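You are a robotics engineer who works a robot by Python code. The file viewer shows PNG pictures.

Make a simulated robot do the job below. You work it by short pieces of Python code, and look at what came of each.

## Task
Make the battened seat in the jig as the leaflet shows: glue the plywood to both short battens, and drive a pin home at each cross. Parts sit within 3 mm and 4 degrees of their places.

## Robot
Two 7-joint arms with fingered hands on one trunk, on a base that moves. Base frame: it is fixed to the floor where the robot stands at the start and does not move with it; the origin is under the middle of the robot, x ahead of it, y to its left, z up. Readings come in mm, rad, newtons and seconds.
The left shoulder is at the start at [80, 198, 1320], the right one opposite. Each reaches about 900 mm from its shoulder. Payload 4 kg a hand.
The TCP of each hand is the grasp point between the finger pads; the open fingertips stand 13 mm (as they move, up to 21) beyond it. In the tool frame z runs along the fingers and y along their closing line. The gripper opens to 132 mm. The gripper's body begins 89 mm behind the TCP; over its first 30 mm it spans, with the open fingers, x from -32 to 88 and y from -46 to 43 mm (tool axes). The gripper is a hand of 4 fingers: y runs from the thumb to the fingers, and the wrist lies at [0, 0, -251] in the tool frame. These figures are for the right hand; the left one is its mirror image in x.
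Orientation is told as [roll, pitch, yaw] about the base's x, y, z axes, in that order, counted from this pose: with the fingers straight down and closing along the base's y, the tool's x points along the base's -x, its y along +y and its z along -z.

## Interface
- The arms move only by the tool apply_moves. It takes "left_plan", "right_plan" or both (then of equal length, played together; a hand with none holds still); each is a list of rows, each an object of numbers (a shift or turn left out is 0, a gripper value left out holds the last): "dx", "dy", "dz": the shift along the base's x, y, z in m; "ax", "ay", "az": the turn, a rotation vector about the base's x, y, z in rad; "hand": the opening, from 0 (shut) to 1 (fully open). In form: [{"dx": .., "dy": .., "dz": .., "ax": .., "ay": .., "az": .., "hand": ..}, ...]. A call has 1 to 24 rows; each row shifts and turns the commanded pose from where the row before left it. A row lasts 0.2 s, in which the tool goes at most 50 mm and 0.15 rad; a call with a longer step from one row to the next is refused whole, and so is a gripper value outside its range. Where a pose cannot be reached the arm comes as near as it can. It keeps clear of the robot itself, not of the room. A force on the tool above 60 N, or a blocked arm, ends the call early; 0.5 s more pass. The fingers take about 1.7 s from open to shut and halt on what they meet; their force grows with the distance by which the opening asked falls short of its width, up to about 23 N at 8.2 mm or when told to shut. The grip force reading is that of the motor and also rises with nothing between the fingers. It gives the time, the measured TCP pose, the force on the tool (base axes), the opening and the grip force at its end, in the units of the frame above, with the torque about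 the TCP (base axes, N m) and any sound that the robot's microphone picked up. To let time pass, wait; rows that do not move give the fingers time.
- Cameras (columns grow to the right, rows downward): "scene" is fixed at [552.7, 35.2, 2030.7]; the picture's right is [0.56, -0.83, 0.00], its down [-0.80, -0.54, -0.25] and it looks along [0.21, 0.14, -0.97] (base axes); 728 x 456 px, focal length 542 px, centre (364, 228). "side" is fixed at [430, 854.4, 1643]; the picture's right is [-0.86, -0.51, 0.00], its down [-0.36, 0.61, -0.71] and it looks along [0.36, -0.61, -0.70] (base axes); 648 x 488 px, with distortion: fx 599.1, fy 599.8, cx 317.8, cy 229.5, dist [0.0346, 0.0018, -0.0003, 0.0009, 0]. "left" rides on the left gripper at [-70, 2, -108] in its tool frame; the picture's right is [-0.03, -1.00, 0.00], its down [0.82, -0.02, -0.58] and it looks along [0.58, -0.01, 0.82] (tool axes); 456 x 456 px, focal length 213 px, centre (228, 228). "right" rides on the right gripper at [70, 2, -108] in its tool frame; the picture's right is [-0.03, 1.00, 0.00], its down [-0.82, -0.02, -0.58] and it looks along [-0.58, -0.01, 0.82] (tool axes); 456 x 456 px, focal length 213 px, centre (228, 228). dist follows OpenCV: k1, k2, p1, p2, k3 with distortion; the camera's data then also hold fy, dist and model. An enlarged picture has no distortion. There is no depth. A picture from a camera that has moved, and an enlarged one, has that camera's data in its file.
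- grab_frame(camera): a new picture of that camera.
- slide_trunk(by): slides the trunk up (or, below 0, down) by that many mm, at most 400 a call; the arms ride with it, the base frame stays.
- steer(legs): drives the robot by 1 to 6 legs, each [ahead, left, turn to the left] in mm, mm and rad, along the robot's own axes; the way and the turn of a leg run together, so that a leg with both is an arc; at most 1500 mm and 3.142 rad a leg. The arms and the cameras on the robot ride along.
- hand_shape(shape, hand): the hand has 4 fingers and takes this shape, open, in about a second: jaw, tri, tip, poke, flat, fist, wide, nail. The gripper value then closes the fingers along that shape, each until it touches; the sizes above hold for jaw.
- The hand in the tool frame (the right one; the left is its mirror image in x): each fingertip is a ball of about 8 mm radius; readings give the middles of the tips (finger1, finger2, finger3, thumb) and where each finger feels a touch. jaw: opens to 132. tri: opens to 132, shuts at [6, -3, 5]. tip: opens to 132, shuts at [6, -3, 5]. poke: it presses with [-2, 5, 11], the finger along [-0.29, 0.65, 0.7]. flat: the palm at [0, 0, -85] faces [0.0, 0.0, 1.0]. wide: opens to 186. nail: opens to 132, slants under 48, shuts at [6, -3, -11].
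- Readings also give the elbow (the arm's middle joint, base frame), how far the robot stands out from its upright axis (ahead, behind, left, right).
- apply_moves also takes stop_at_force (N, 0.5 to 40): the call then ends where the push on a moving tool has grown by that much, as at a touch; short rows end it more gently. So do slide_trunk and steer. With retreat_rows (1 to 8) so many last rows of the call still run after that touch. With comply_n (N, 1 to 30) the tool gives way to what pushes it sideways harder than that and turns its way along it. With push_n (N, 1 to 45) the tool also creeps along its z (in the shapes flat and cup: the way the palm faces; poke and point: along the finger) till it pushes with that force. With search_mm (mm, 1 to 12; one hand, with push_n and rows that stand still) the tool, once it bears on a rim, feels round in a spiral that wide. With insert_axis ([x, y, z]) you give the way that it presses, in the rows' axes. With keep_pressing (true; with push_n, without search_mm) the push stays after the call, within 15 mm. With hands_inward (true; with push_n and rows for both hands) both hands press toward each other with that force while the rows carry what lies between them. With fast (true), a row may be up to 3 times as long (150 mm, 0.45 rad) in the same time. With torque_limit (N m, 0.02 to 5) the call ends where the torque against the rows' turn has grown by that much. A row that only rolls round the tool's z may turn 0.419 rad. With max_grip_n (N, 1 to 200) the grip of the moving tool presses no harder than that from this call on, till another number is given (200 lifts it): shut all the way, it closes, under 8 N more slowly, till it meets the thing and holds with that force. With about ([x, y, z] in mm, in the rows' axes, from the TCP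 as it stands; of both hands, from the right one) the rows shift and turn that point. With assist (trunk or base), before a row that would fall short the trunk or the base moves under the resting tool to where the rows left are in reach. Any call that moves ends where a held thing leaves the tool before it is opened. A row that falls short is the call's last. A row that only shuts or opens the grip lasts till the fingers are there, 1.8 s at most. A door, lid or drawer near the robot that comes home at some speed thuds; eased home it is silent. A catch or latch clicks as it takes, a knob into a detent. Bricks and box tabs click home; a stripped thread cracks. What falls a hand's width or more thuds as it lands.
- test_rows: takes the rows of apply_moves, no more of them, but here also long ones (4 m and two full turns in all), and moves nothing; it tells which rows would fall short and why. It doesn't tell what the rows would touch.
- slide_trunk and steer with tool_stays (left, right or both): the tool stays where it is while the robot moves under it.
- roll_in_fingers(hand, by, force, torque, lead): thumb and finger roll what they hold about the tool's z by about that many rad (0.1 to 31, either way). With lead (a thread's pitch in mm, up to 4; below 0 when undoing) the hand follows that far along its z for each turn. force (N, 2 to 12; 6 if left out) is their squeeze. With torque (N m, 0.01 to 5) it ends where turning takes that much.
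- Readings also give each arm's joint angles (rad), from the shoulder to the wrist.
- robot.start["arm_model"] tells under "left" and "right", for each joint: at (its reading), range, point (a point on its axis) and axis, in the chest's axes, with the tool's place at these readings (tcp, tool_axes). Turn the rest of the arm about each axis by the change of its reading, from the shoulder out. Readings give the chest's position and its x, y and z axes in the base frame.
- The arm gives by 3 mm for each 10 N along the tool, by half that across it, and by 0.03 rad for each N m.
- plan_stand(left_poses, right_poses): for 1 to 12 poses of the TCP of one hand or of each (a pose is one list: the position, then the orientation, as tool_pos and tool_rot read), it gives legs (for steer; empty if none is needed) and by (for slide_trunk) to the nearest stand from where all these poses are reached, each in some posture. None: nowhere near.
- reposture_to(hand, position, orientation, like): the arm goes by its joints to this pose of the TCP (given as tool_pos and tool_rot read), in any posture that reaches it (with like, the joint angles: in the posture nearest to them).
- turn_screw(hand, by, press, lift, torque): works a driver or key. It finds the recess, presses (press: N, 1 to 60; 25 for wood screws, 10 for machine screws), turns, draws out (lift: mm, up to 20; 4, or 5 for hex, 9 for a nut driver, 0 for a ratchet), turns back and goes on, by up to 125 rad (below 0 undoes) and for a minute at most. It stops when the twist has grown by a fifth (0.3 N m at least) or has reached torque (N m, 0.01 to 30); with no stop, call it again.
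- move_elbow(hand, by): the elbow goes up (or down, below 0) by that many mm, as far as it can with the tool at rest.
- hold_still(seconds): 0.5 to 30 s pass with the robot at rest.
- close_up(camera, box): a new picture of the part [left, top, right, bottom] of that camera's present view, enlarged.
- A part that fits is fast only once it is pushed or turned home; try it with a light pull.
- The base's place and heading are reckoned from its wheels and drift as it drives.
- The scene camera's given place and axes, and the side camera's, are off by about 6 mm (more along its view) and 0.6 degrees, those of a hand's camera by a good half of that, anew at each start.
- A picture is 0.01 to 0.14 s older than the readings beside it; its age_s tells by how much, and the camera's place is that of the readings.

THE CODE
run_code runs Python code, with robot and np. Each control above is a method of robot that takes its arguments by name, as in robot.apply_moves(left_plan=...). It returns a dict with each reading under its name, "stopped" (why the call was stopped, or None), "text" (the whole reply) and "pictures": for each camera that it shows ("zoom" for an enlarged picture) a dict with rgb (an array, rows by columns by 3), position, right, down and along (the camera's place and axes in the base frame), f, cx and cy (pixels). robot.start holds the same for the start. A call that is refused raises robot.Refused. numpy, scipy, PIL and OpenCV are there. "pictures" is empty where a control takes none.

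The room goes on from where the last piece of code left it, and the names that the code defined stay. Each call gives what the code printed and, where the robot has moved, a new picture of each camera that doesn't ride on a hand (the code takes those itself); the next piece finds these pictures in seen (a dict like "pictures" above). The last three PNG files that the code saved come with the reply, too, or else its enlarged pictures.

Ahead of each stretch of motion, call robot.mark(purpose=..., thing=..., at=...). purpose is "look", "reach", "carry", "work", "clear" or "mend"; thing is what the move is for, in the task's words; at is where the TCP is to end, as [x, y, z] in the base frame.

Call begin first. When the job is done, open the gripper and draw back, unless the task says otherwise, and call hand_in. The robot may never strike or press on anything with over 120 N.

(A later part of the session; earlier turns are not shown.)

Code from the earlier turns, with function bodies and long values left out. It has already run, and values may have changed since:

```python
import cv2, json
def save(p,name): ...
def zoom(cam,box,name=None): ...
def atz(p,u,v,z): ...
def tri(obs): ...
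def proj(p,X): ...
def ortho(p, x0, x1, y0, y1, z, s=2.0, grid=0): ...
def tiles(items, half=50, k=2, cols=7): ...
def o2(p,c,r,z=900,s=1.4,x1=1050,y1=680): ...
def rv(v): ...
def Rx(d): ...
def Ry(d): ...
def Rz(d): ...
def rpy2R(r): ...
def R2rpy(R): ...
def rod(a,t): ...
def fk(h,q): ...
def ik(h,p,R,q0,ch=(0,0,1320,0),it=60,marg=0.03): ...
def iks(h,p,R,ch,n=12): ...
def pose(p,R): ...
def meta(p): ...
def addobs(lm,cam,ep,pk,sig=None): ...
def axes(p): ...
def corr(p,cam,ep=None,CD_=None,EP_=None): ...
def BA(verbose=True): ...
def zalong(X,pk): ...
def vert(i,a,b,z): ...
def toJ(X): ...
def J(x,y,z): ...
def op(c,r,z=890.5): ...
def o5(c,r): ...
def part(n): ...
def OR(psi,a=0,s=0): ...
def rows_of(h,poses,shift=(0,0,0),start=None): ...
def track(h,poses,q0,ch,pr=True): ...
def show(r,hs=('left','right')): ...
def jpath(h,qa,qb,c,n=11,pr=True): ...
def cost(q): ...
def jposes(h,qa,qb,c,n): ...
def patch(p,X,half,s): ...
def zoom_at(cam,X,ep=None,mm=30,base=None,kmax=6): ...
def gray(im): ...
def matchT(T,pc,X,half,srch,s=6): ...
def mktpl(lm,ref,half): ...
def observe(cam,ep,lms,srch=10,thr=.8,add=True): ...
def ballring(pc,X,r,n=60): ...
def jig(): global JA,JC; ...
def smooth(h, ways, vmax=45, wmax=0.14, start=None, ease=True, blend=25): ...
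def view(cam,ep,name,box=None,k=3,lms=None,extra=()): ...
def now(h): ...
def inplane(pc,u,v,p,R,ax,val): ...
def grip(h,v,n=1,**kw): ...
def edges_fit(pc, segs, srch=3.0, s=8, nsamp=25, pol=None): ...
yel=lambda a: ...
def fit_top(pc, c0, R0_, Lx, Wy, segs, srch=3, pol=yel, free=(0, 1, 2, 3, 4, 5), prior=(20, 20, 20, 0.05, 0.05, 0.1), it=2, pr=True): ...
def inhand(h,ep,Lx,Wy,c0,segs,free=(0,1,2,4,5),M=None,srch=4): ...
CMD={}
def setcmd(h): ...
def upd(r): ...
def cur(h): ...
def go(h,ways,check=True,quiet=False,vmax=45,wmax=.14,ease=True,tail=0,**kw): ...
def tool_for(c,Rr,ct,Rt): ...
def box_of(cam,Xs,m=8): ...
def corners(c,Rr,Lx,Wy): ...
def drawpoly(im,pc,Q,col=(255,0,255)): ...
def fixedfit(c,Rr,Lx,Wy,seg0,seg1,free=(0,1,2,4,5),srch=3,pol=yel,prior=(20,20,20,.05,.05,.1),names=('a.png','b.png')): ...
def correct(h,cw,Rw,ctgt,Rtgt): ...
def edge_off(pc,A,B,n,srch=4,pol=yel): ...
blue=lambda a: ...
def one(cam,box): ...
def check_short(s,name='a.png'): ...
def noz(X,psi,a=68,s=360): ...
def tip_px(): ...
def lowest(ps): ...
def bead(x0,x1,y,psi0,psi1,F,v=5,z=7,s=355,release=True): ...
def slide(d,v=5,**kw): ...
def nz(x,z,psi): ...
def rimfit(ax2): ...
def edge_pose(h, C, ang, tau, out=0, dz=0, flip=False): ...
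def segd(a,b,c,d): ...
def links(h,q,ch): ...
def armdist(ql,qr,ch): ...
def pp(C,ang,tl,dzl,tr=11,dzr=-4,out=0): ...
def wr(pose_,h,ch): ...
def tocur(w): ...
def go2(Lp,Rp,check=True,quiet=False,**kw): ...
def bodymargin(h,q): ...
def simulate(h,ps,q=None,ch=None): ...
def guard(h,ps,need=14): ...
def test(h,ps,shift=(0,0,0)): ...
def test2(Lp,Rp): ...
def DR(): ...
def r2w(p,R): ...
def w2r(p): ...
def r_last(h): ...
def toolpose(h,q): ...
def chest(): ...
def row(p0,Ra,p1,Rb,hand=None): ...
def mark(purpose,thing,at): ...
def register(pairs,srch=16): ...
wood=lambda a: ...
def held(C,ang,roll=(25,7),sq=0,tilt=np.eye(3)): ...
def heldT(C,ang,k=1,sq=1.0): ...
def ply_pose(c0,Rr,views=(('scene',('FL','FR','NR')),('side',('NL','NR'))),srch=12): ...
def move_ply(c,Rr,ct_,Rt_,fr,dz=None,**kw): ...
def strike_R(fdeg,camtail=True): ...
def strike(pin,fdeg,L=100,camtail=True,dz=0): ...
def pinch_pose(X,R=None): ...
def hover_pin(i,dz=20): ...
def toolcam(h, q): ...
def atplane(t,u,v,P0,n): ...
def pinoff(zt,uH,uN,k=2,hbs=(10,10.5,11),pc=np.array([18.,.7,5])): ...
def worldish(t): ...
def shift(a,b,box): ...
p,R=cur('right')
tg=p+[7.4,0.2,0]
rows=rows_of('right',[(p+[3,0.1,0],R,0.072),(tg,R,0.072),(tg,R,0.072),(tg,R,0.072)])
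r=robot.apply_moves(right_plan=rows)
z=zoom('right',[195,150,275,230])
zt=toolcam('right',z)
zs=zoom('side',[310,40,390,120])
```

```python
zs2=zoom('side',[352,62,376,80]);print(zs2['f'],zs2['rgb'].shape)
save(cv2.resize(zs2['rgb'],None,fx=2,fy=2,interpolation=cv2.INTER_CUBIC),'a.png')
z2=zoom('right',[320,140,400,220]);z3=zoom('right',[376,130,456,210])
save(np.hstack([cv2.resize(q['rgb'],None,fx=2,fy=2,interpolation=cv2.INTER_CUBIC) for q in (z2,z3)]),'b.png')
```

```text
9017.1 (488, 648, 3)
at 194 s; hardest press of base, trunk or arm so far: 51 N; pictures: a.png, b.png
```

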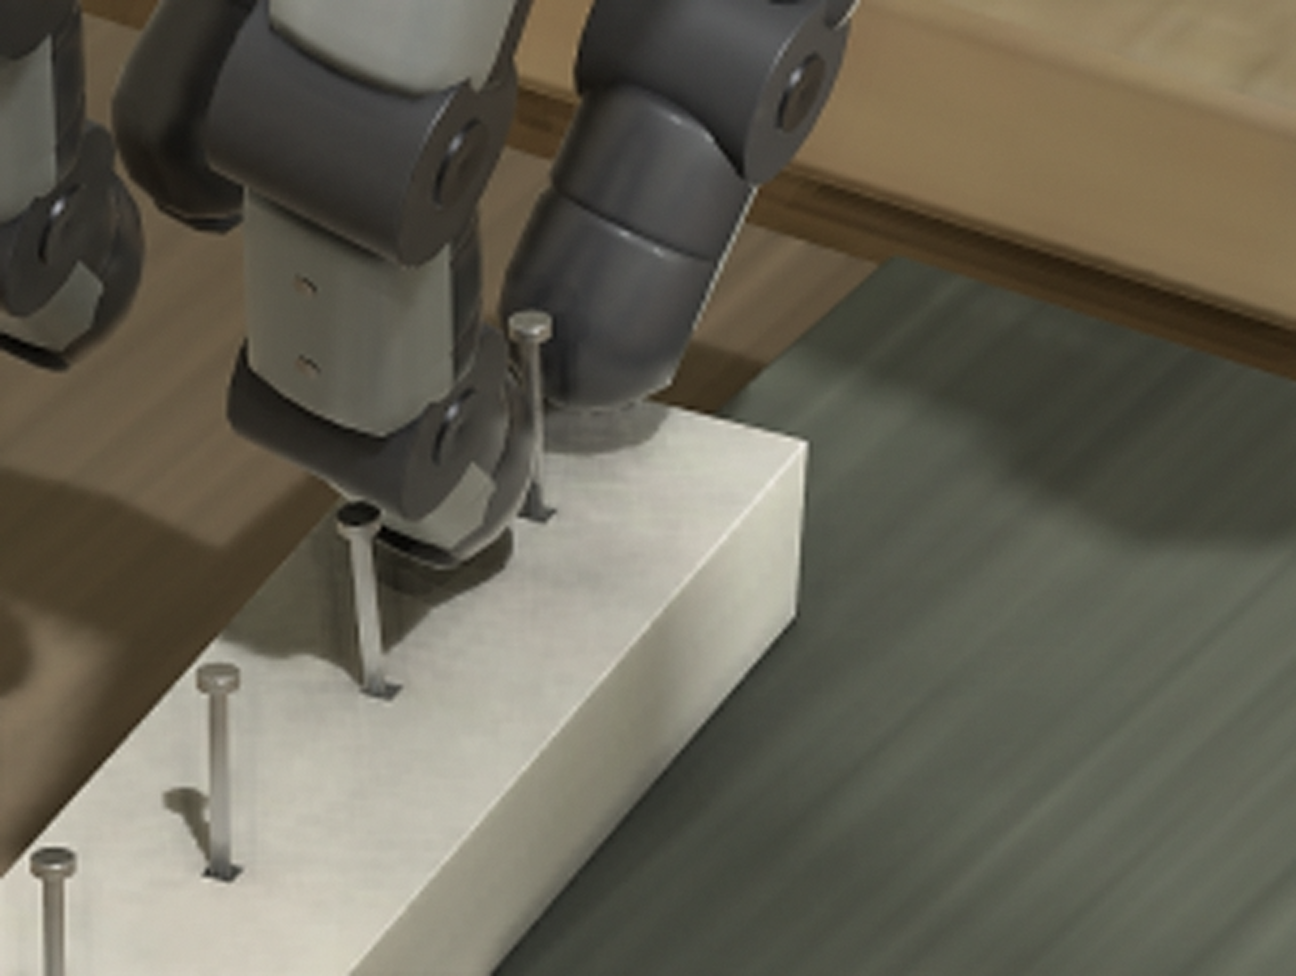

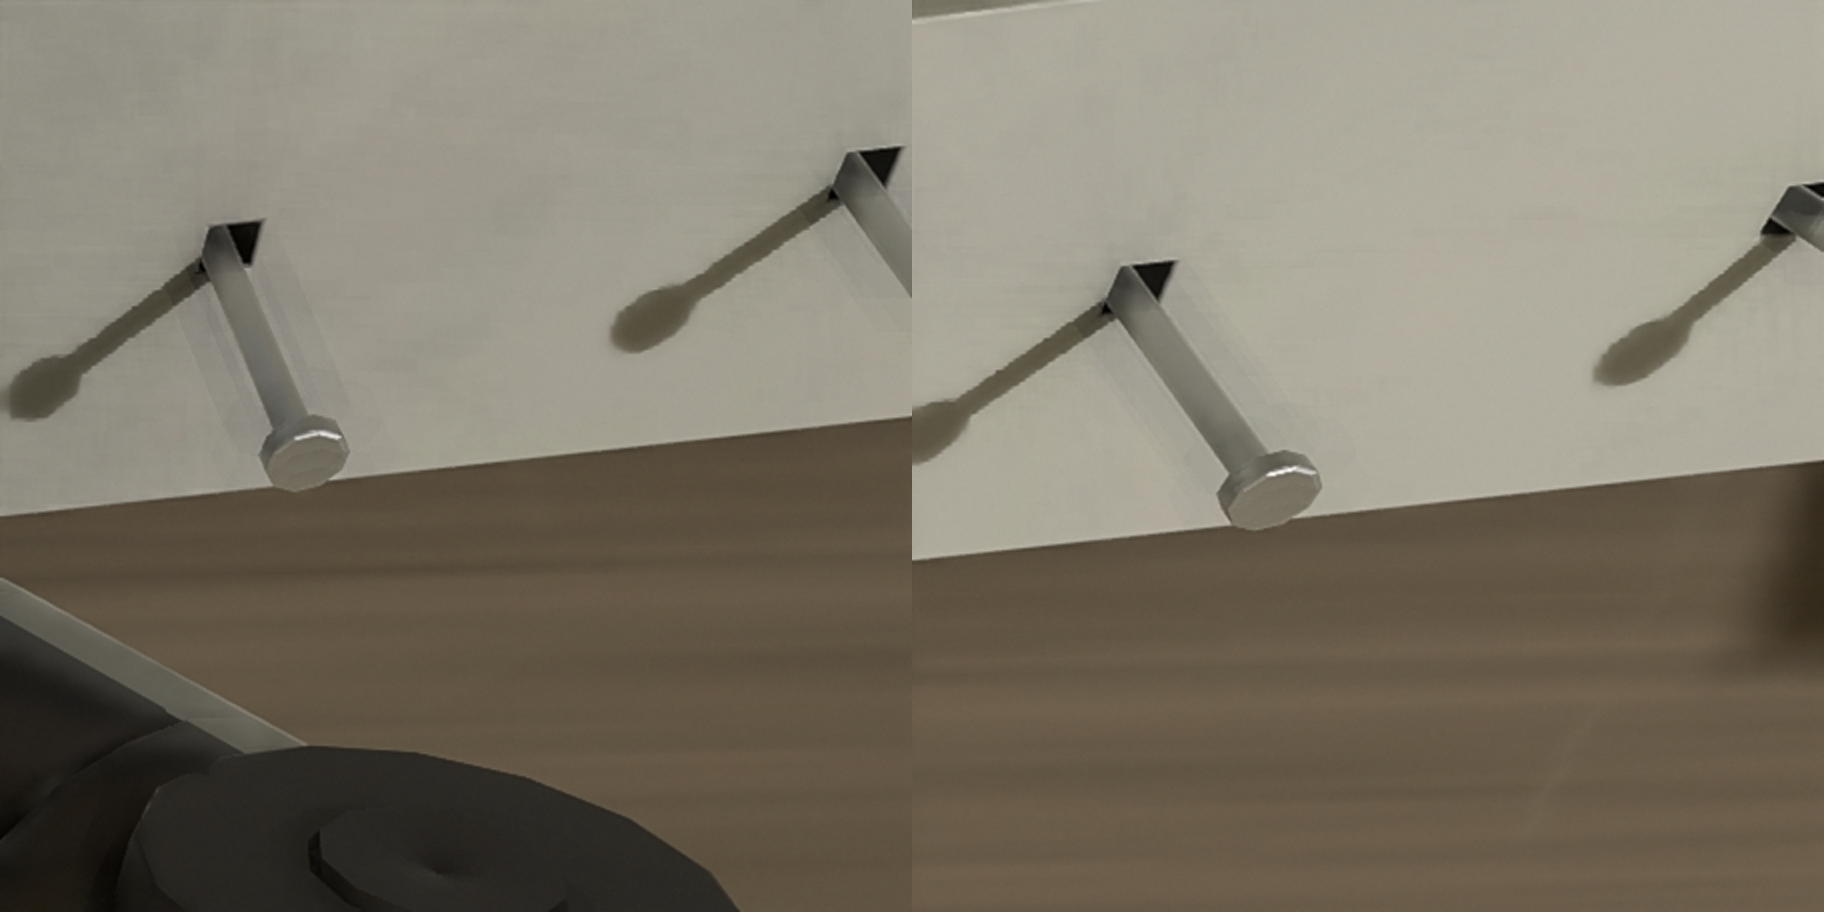

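```python
sc=corr(zs2,'side');sc1=corr(zs,'side')
Hs={5:atz(sc,535/2,514/2,885.5),4:atz(sc,381/2,691/2,885.5),3:atz(sc,222/2,873/2,885.5),2:atz(sc1,578/2,610/2,885.5),1:atz(sc1,509/2,689/2,885.5),0:atz(sc1,439/2,769/2,885.5)}
print({k:v.round(2) for k,v in Hs.items()},[round(np.linalg.norm(Hs[i]-Hs[i+1]),2) for i in range(5)])
R=CMD['right'][1]
def wcam(q,R,pos):
    t=toolcam('right',q);w=dict(t);w['position']=np.array(pos,float)
    for k in('right','down','along'): w[k]=R@t[k]
    return w
obs=[(z,464/2,272/2,5),(z2,231/2,246/2,3),(z2,865/2,172/2,2),(z3,(1138-912)/2,288/2,2)]
from scipy.optimize import least_squares
def res(x):
    Rr=rv([0,0,x[3]])@R
    return np.concatenate([proj(wcam(q,Rr,x[:3]),Hs[i])-[u,v] for q,u,v,i in obs]+[[x[3]/0.005]])
x0=np.r_[CMD['right'][0]+R@zt['position'],0];s=least_squares(res,x0);print(s.x-x0,s.fun.round(1))
Rr=rv([0,0,s.x[3]])@R;w=wcam(z,Rr,s.x[:3])
Th,e=tri([(w,220/2,440/2),(sc,599/2,311/2)]);print('thumb',(Th-Hs[5]).round(2),e,'dist',np.linalg.norm(Th-w['position']))
Nh,e=tri([(w,459/2,488/2),(sc,530/2,321/2)]);print('head',(Nh-Hs[5]).round(2),e)
hb=Th[2]-885.5;print('shank-thumb',(Hs[5]+(Nh-Hs[5])*hb/(Nh[2]-885.5)-Th).round(2), 'in tool',(R.T@(Hs[5]+(Nh-Hs[5])*hb/(Nh[2]-885.5)-Th)).round(2))
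pinoff(zt,(464,272),(459,488),hbs=(10,11,12))
```

```text
{5: array([ 991.43, -312.25,  885.5 ]), 4: array([ 989.5 , -282.37,  885.5 ]), 3: array([ 987.61, -252.43,  885.5 ]), 2: array([ 985.92, -222.8 ,  885.5 ]), 1: array([ 984. , -192.6,  885.5]), 0: array([ 982.14, -162.85,  885.5 ])} [np.float64(29.82), np.float64(30.26), np.float64(29.68), np.float64(30.0), np.float64(29.94)]
[-0.02136549  0.97222829  0.34126274  0.00076485] [-0.5  0.5  1.5 -0.7 -0.6  0.6 -0.3 -0.4  0.2]
thumb [  1.42 -12.42  11.56] [0.0678306230278722, 0.06783062302796086] dist 121.76185336499717
head [ 1.77 -0.78 16.28] [0.02583166423476648, 0.025831664234476328]
shank-thumb [-0.16 11.87  0.  ] in tool [ 0.57 11.85 -0.08]
10 hole [ -3.53  -0.08 -10.  ] head [-1.35 -0.9   5.5 ] shank [-2.12 -0.61 -0.  ]
11 hole [ -2.92  -0.07 -11.  ] head [-0.62 -0.9   4.5 ] shank [-1.29 -0.66 -0.  ]
12 hole [ -2.32  -0.07 -12.  ] head [ 0.1 -0.9  3.5] shank [-0.45 -0.72  0.  ]
at 194 s; hardest press of base, trunk or arm so far: 51 N; pictures: none, as the robot has not moved
```

```python
p,R=cur('right');tg=p+[-0.65,-0.4,0]
mark('reach','pin',tg)
rows=rows_of('right',[(tg,R,0.072),(tg,R,0.072),(tg,R,0.048)])
r=robot.apply_moves(right_plan=rows);CMD['right']=(tg,R);show(r,('right',));print(r.get('right_touch'),r.get('right_mean force'),r['right_fingertips'])
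def hz(name='b.png',box=[195,150,275,230],h='right'):
    global z,zt
    z=zoom(h,box);save(cv2.resize(z['rgb'],None,fx=2,fy=2,interpolation=cv2.INTER_CUBIC),name);zt=toolcam(h,z)
hz()
z4=zoom('right',[195,200,275,280]);save(z4,'c.png')
```

```text
t 195.5 stopped: None
  right [1010.9, -310.9, 906.1] [  0.1 -10.   -2.1] F [-0.4, 0.1, -0.4] T [-0.01, 0.03, 0.0] gap 7.6 grip 0.0 q [0.234, 0.55, 0.552, 0.375, 0.492, -1.55, -1.311]
  >> right joints allow a turn about the tool's z of: [4.363, -1.745] | hardest press of base, trunk or arm so far: 51 N | stops so far: 2
None [-0.15, 0.32, 0.1] [[18.2, 8.9, 3.8], [-18.4, 7.9, 3.7], [-18.3, -7.6, 4.4], [18.4, -9.1, 4.2]]
at 196 s; hardest press of base, trunk or arm so far: 51 N; pictures: scene, side, b.png, c.png
```

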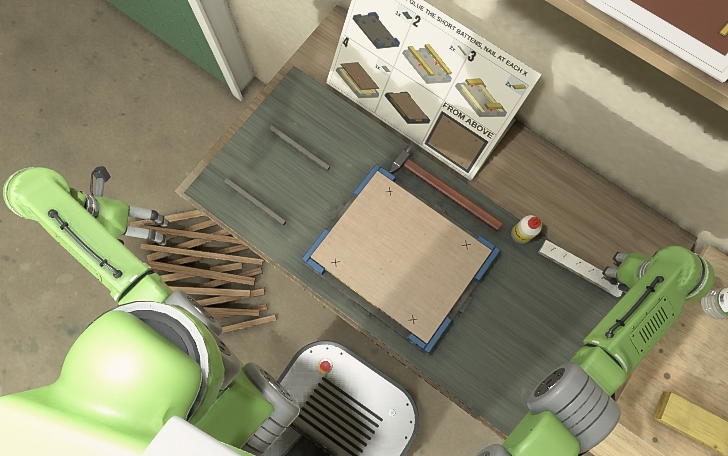

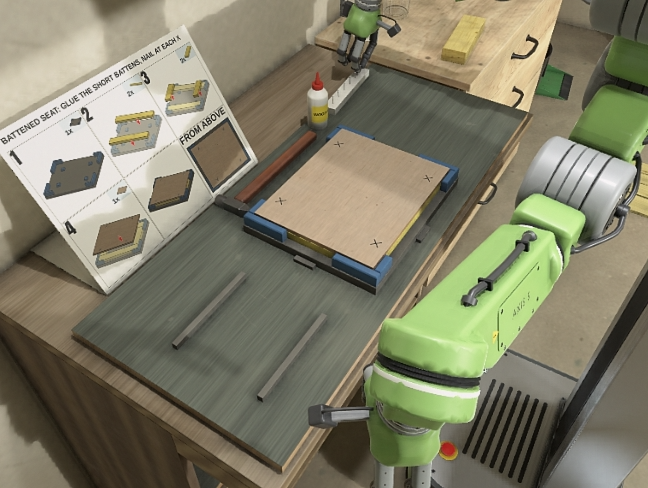

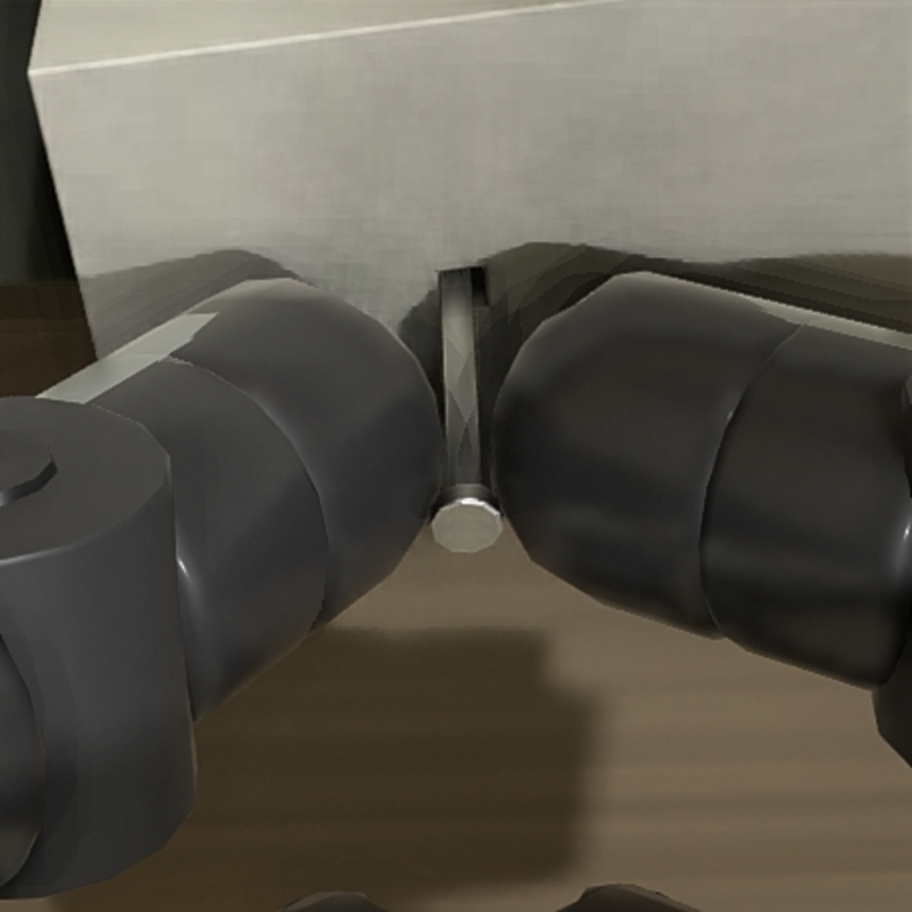

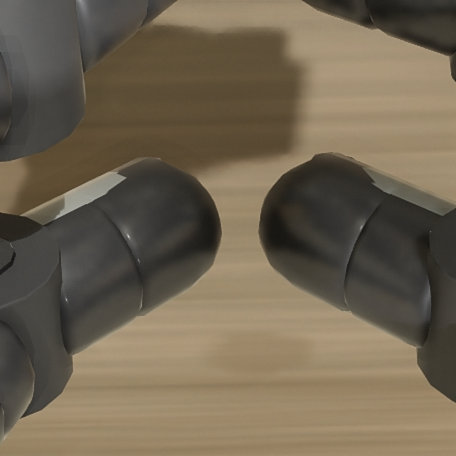

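```python
hz()
z4=zoom('right',[195,200,275,280]);save(z4,'c.png')
r=robot.grab_frame(camera='right');print(r['text'])
```

```text
taken
at 196 s; hardest press of base, trunk or arm so far: 51 N; pictures: b.png, c.png
```

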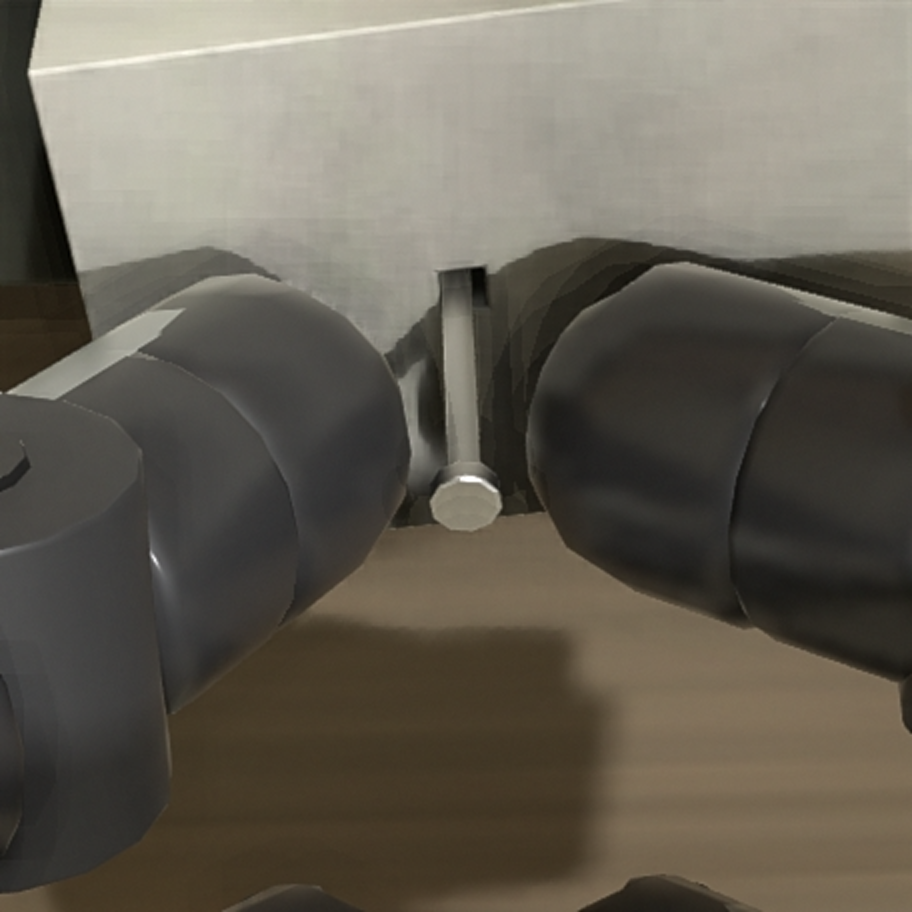

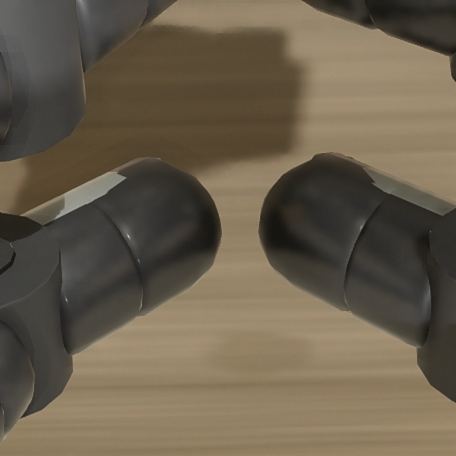

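```python
r=grip('right',0.04,n=3)
print(r.get('right_touch'))
hz()
```

```text
t 196.8 stopped: None
  right [1010.9, -310.9, 906.1] [  0.1 -10.   -2.1] F [0.1, -0.2, 0.0] T [-0.01, 0.02, -0.01] gap 5.8 grip 0.0 q [0.234, 0.55, 0.552, 0.375, 0.492, -1.55, -1.311]
  >> right joints allow a turn about the tool's z of: [4.363, -1.745] | hardest press of base, trunk or arm so far: 51 N | stops so far: 2
  tips [[17.6, 9.5, 5.6], [-18.2, 10.9, 5.2], [-17.1, -11.8, 5.2], [17.5, -10.5, 4.6]] []
None
at 197 s; hardest press of base, trunk or arm so far: 51 N; pictures: scene, side, b.png
```

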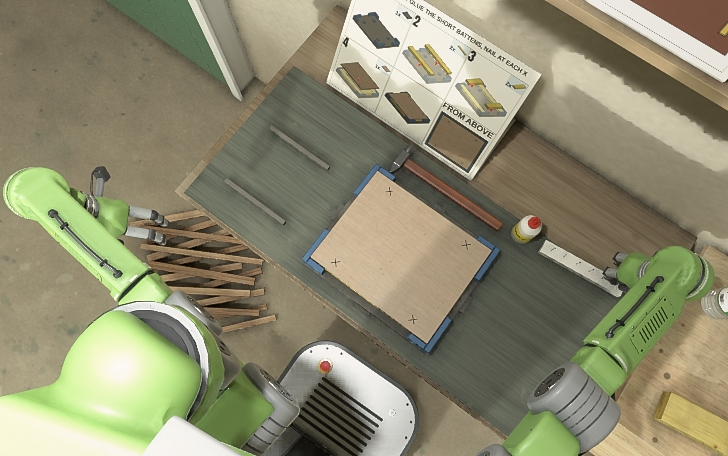

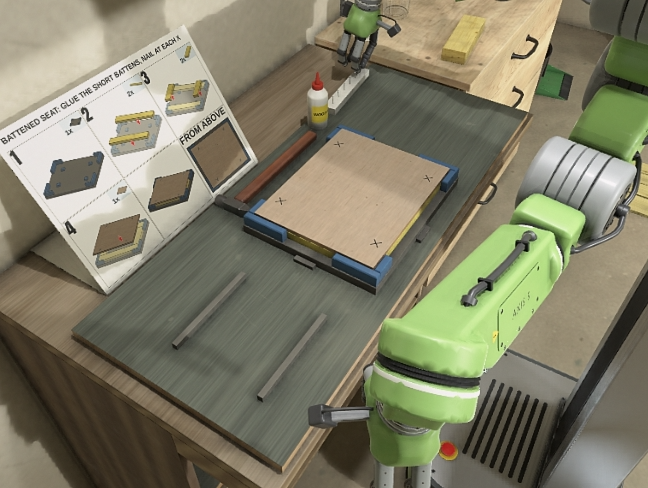

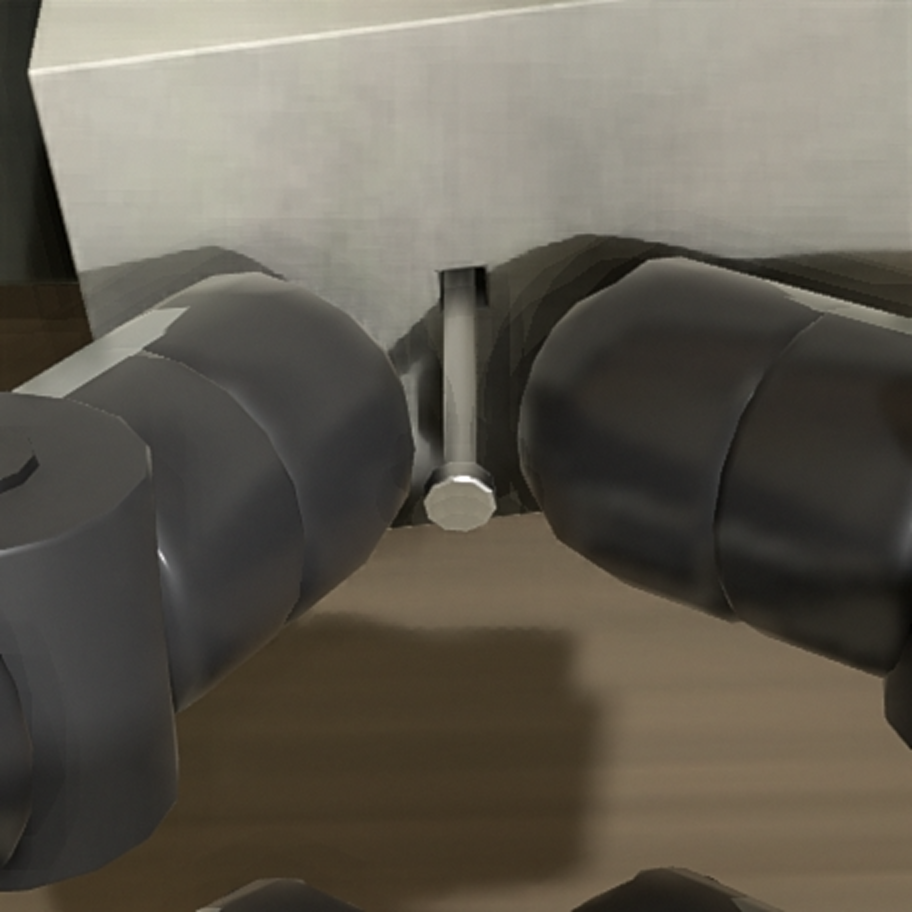

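```python
def pinoff(zt,uH,uN,k=2,hbs=(11.5,),pc=np.array([18.,.3,5]),hh=16.3):
    R=CMD['right'][1];up=R.T@[0,0,1]
    for hb in hbs:
        Hh=atplane(zt,uH[0]/k,uH[1]/k,pc-hb*up,up);Nh=atplane(zt,uN[0]/k,uN[1]/k,pc+(hh-hb)*up,up)
        print(hb,'hole',(R@(Hh-pc)).round(2),'head',(R@(Nh-pc)).round(2),'shank',(R@(Hh+(Nh-Hh)*hb/hh-pc)).round(2))
pinoff(zt,(463,287),(460,503))
r=grip('right',0.004,n=4)
print(r.get('right_touch'))
hz()
```

```text
11.5 hole [ -1.73   0.24 -11.5 ] head [ 0.05 -0.49  4.8 ] shank [-0.47 -0.28  0.  ]
t 198.4 stopped: None
  right [1010.9, -310.9, 906.1] [  0.1 -10.   -2.1] F [0.3, 0.9, -0.4] T [-0.01, 0.04, -0.02] gap 0.2 grip 23.2 q [0.234, 0.55, 0.552, 0.375, 0.492, -1.55, -1.312]
  >> right joints allow a turn about the tool's z of: [4.363, -1.745] | hardest press of base, trunk or arm so far: 51 N | stops so far: 2
  tips [[18.7, 2.5, 2.5], [-18.1, 3.5, 4.2], [-17.7, -5.2, 4.4], [17.5, -4.3, 3.8]] []
None
at 198 s; hardest press of base, trunk or arm so far: 51 N; pictures: scene, side, b.png
```

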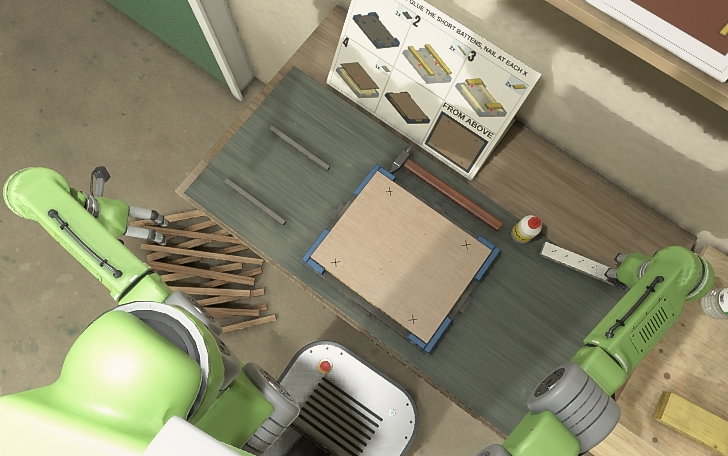

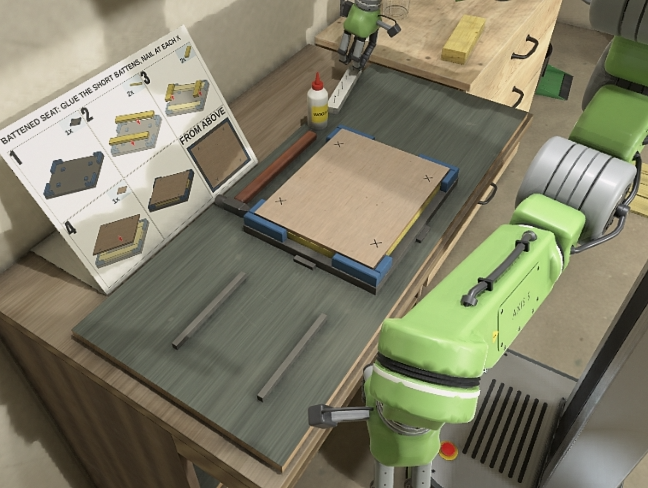

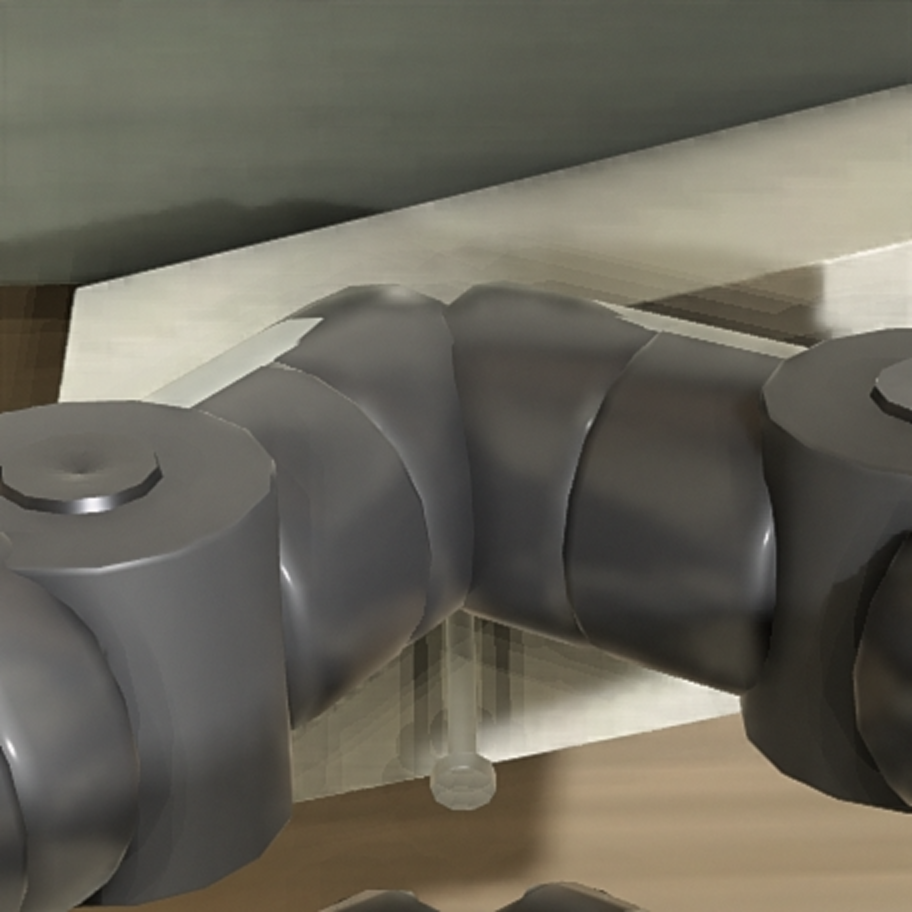

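```python
zs=zoom('side',[305,45,385,125]);save(cv2.resize(zs['rgb'],None,fx=2,fy=2,interpolation=cv2.INTER_CUBIC),'a.png')
pr=robot.grab_frame(camera='right')['pictures']['right'];save(cv2.resize(pr['rgb'],None,fx=2,fy=2,interpolation=cv2.INTER_CUBIC),'b.png')
zc=zoom('scene',[510,205,650,315]);save(cv2.resize(zc['rgb'],None,fx=2,fy=2,interpolation=cv2.INTER_CUBIC),'c.png')
```

```text
at 198 s; hardest press of base, trunk or arm so far: 51 N; pictures: a.png, b.png, c.png
```

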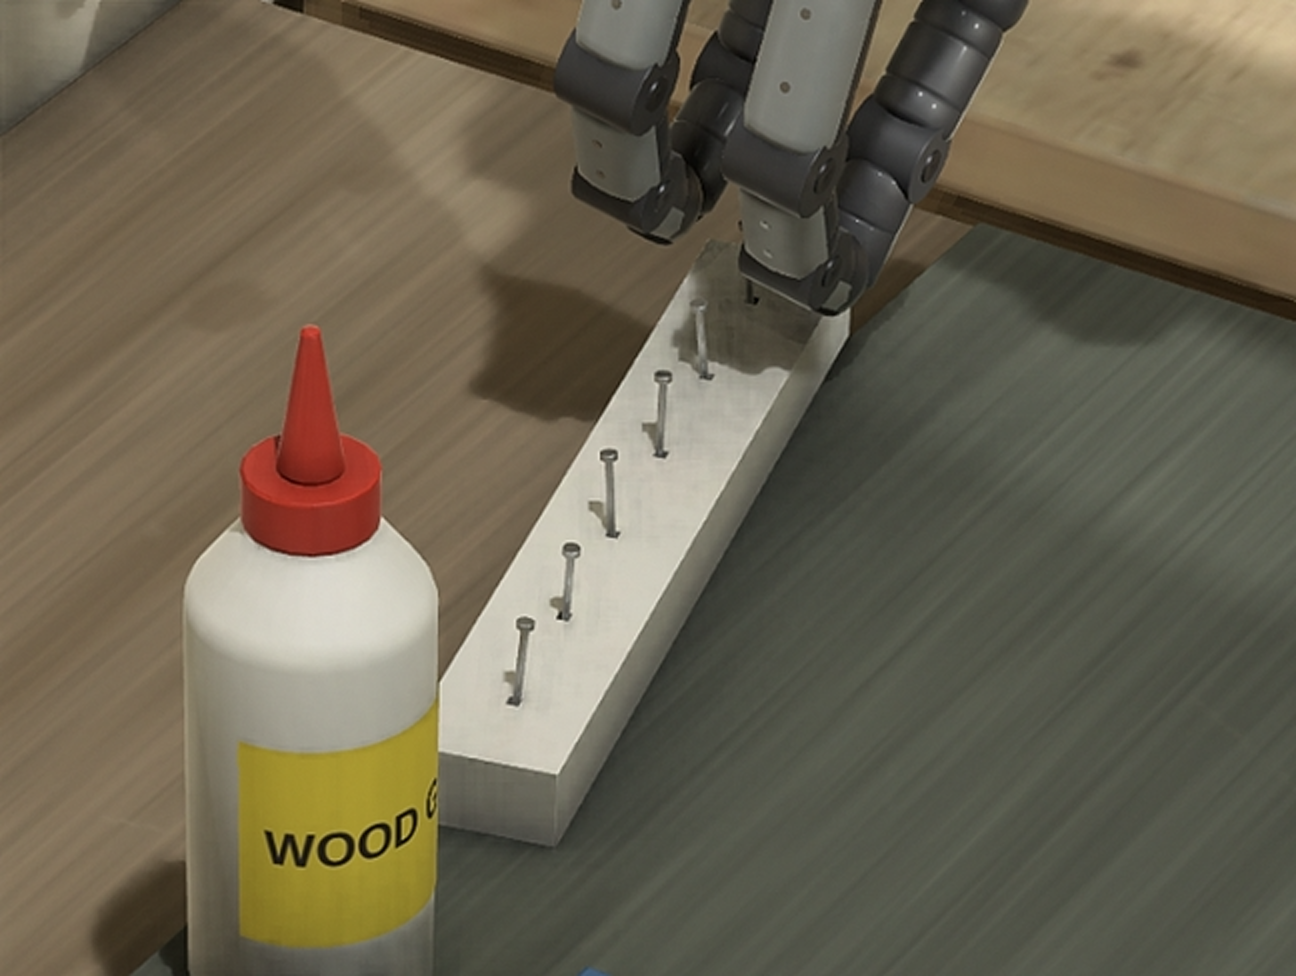

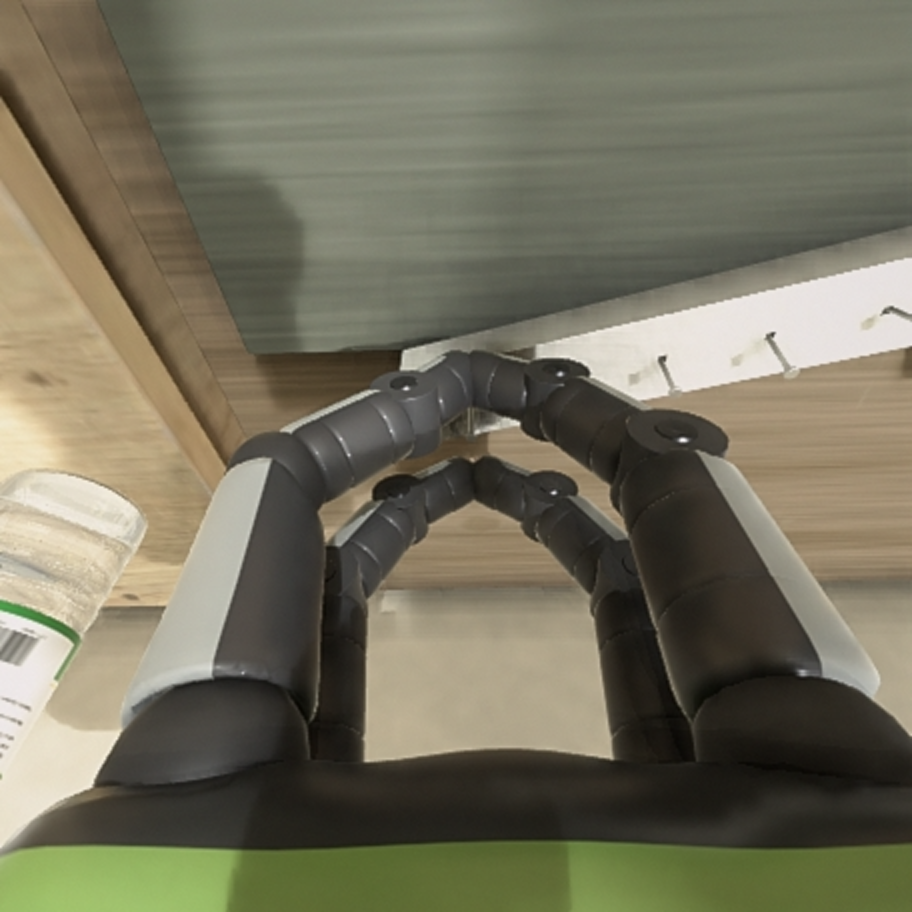

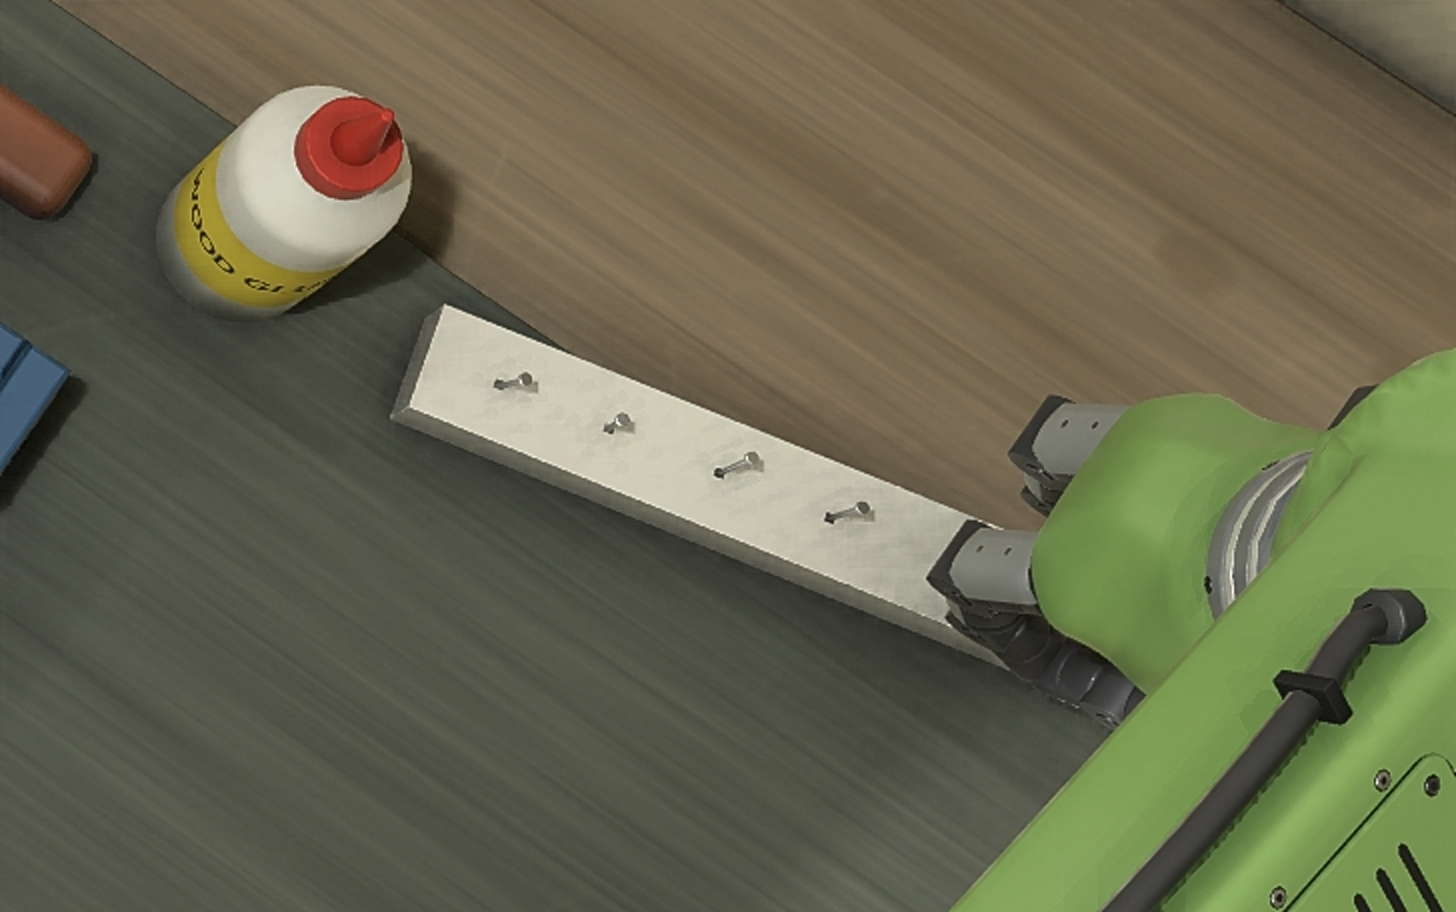

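```python
sc1=corr(zs,'side');cc=corr(zc,'scene')
Hs={5:atz(sc1,752/2,300/2,885.5),4:atz(sc1,707/2,376/2,885.5),3:atz(sc1,660/2,455/2,885.5),2:atz(sc1,612/2,535/2,885.5),1:atz(sc1,564/2,616/2,885.5),0:atz(sc1,514/2,701/2,885.5)}
print({k:v.round(1) for k,v in Hs.items()})
print('scene holes',[atz(cc,u/2,v/2,885.5).round(1) for u,v in[(499,385),(608,429),(719,473),(829,517)]])
print('mat edge',[atz(cc,u/2,v/2,870.5).round(1) for u,v in[(52,0),(230,120),(470,285),(560,346)]],[atz(sc1,u/2,v/2,870.5).round(1) for u,v in[(976,225),(860,326)]])
pl=robot.grab_frame(camera='left')['pictures']['left'];save(cv2.resize(pl['rgb'],None,fx=2,fy=2,interpolation=cv2.INTER_CUBIC),'a.png')
q=zoom('scene',[70,160,190,260]);save(cv2.resize(q['rgb'],None,fx=1.5,fy=1.5,interpolation=cv2.INTER_CUBIC),'b.png')
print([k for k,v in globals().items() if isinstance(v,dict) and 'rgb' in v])
```

```text
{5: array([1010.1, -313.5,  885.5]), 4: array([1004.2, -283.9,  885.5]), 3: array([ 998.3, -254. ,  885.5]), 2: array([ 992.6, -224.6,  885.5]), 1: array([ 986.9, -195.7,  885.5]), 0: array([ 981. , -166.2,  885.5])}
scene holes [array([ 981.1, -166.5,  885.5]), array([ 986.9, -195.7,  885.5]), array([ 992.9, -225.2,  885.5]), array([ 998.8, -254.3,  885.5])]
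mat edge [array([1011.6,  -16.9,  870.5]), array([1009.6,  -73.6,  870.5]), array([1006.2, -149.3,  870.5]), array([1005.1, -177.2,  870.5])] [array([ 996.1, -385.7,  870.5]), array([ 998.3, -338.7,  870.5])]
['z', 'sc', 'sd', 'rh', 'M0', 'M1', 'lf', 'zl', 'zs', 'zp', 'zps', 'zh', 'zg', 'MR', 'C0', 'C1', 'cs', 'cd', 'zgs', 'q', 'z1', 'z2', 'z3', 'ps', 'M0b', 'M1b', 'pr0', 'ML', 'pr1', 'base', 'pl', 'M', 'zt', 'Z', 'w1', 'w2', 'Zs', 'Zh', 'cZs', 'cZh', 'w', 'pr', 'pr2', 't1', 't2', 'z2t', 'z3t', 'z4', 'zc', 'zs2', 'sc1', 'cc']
at 198 s; hardest press of base, trunk or arm so far: 51 N; pictures: a.png, b.png
```

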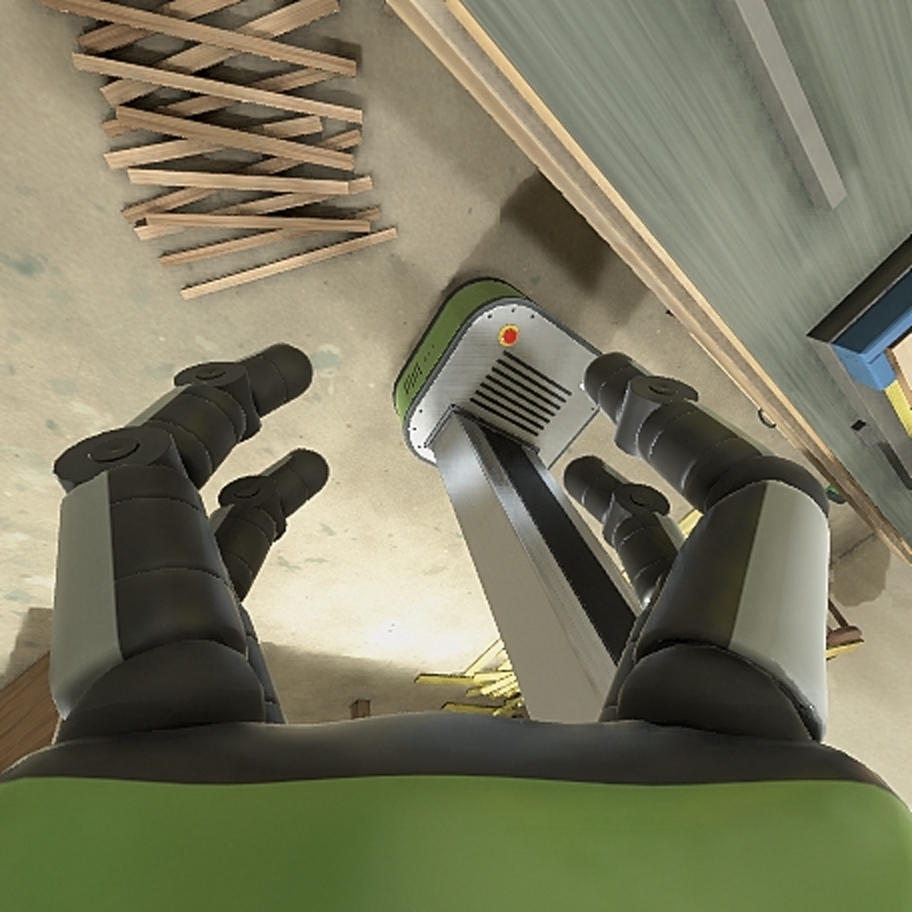

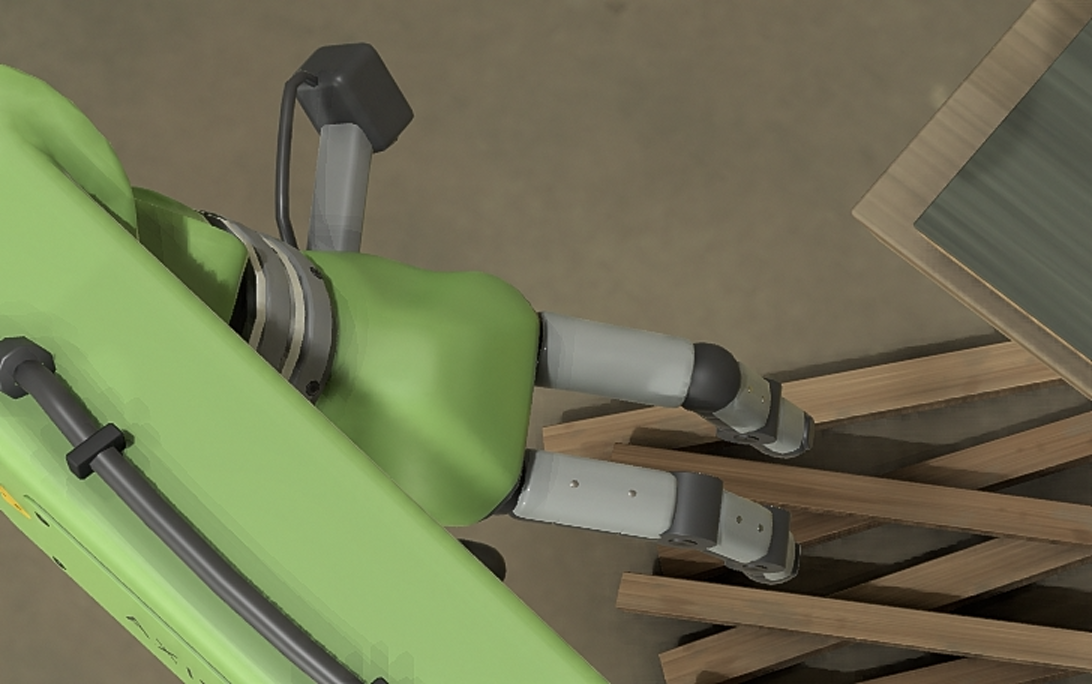

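```python
p,R=cur('right');print(p,p+R@[18,0,3],p+R@[-18,0,4])
far=p+R@[-18,0,4]
dz=(885.5+11.3)-far[2];print(dz)
dx_end=(972.3+7.6)-far[0]
ways=[(p+[-6,0,-1.5],R),(p+[-11,0,dz],R),(p+[dx_end*.6,0.5,dz],R),(p+[dx_end,1.2,dz],R)]
mark('mend','pin block',ways[-1][0])
r=go('right',ways,vmax=5,stop_at_force=6)
zs=zoom('side',[305,45,385,125]);save(cv2.resize(zs['rgb'],None,fx=2,fy=2,interpolation=cv2.INTER_CUBIC),'a.png')
pr=robot.grab_frame(camera='right')['pictures']['right'];save(cv2.resize(pr['rgb'],None,fx=2,fy=2,interpolation=cv2.INTER_CUBIC),'b.png')
```

```text
[1009.90661645 -314.85349739  905.19167753] [ 992.71583989 -314.24251954  899.10037983] [1028.31715928 -315.49336591  904.39012853]
-7.590128531840037
t 201.3 stopped: None
  right [961.8, -309.9, 897.6] [  0.1 -10.2  -2.1] F [0.5, 0.0, 1.1] T [0.03, -0.03, 0.0] gap 0.1 grip 23.0 q [0.251, 0.237, 0.792, 0.524, 0.536, -1.651, -1.286]
  >> right joints allow a turn about the tool's z of: [4.363, -1.745] | hardest press of base, trunk or arm so far: 51 N | stops so far: 2
  cmd [ 961.5 -313.7  897.6] read-cmd [-1.9  0.7 -0. ] cam-cmd [-0.4  0.3  1.5] [-0.11 -0.13 -0.14] meanF None
at 201 s; hardest press of base, trunk or arm so far: 51 N; pictures: scene, side, a.png, b.png
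```

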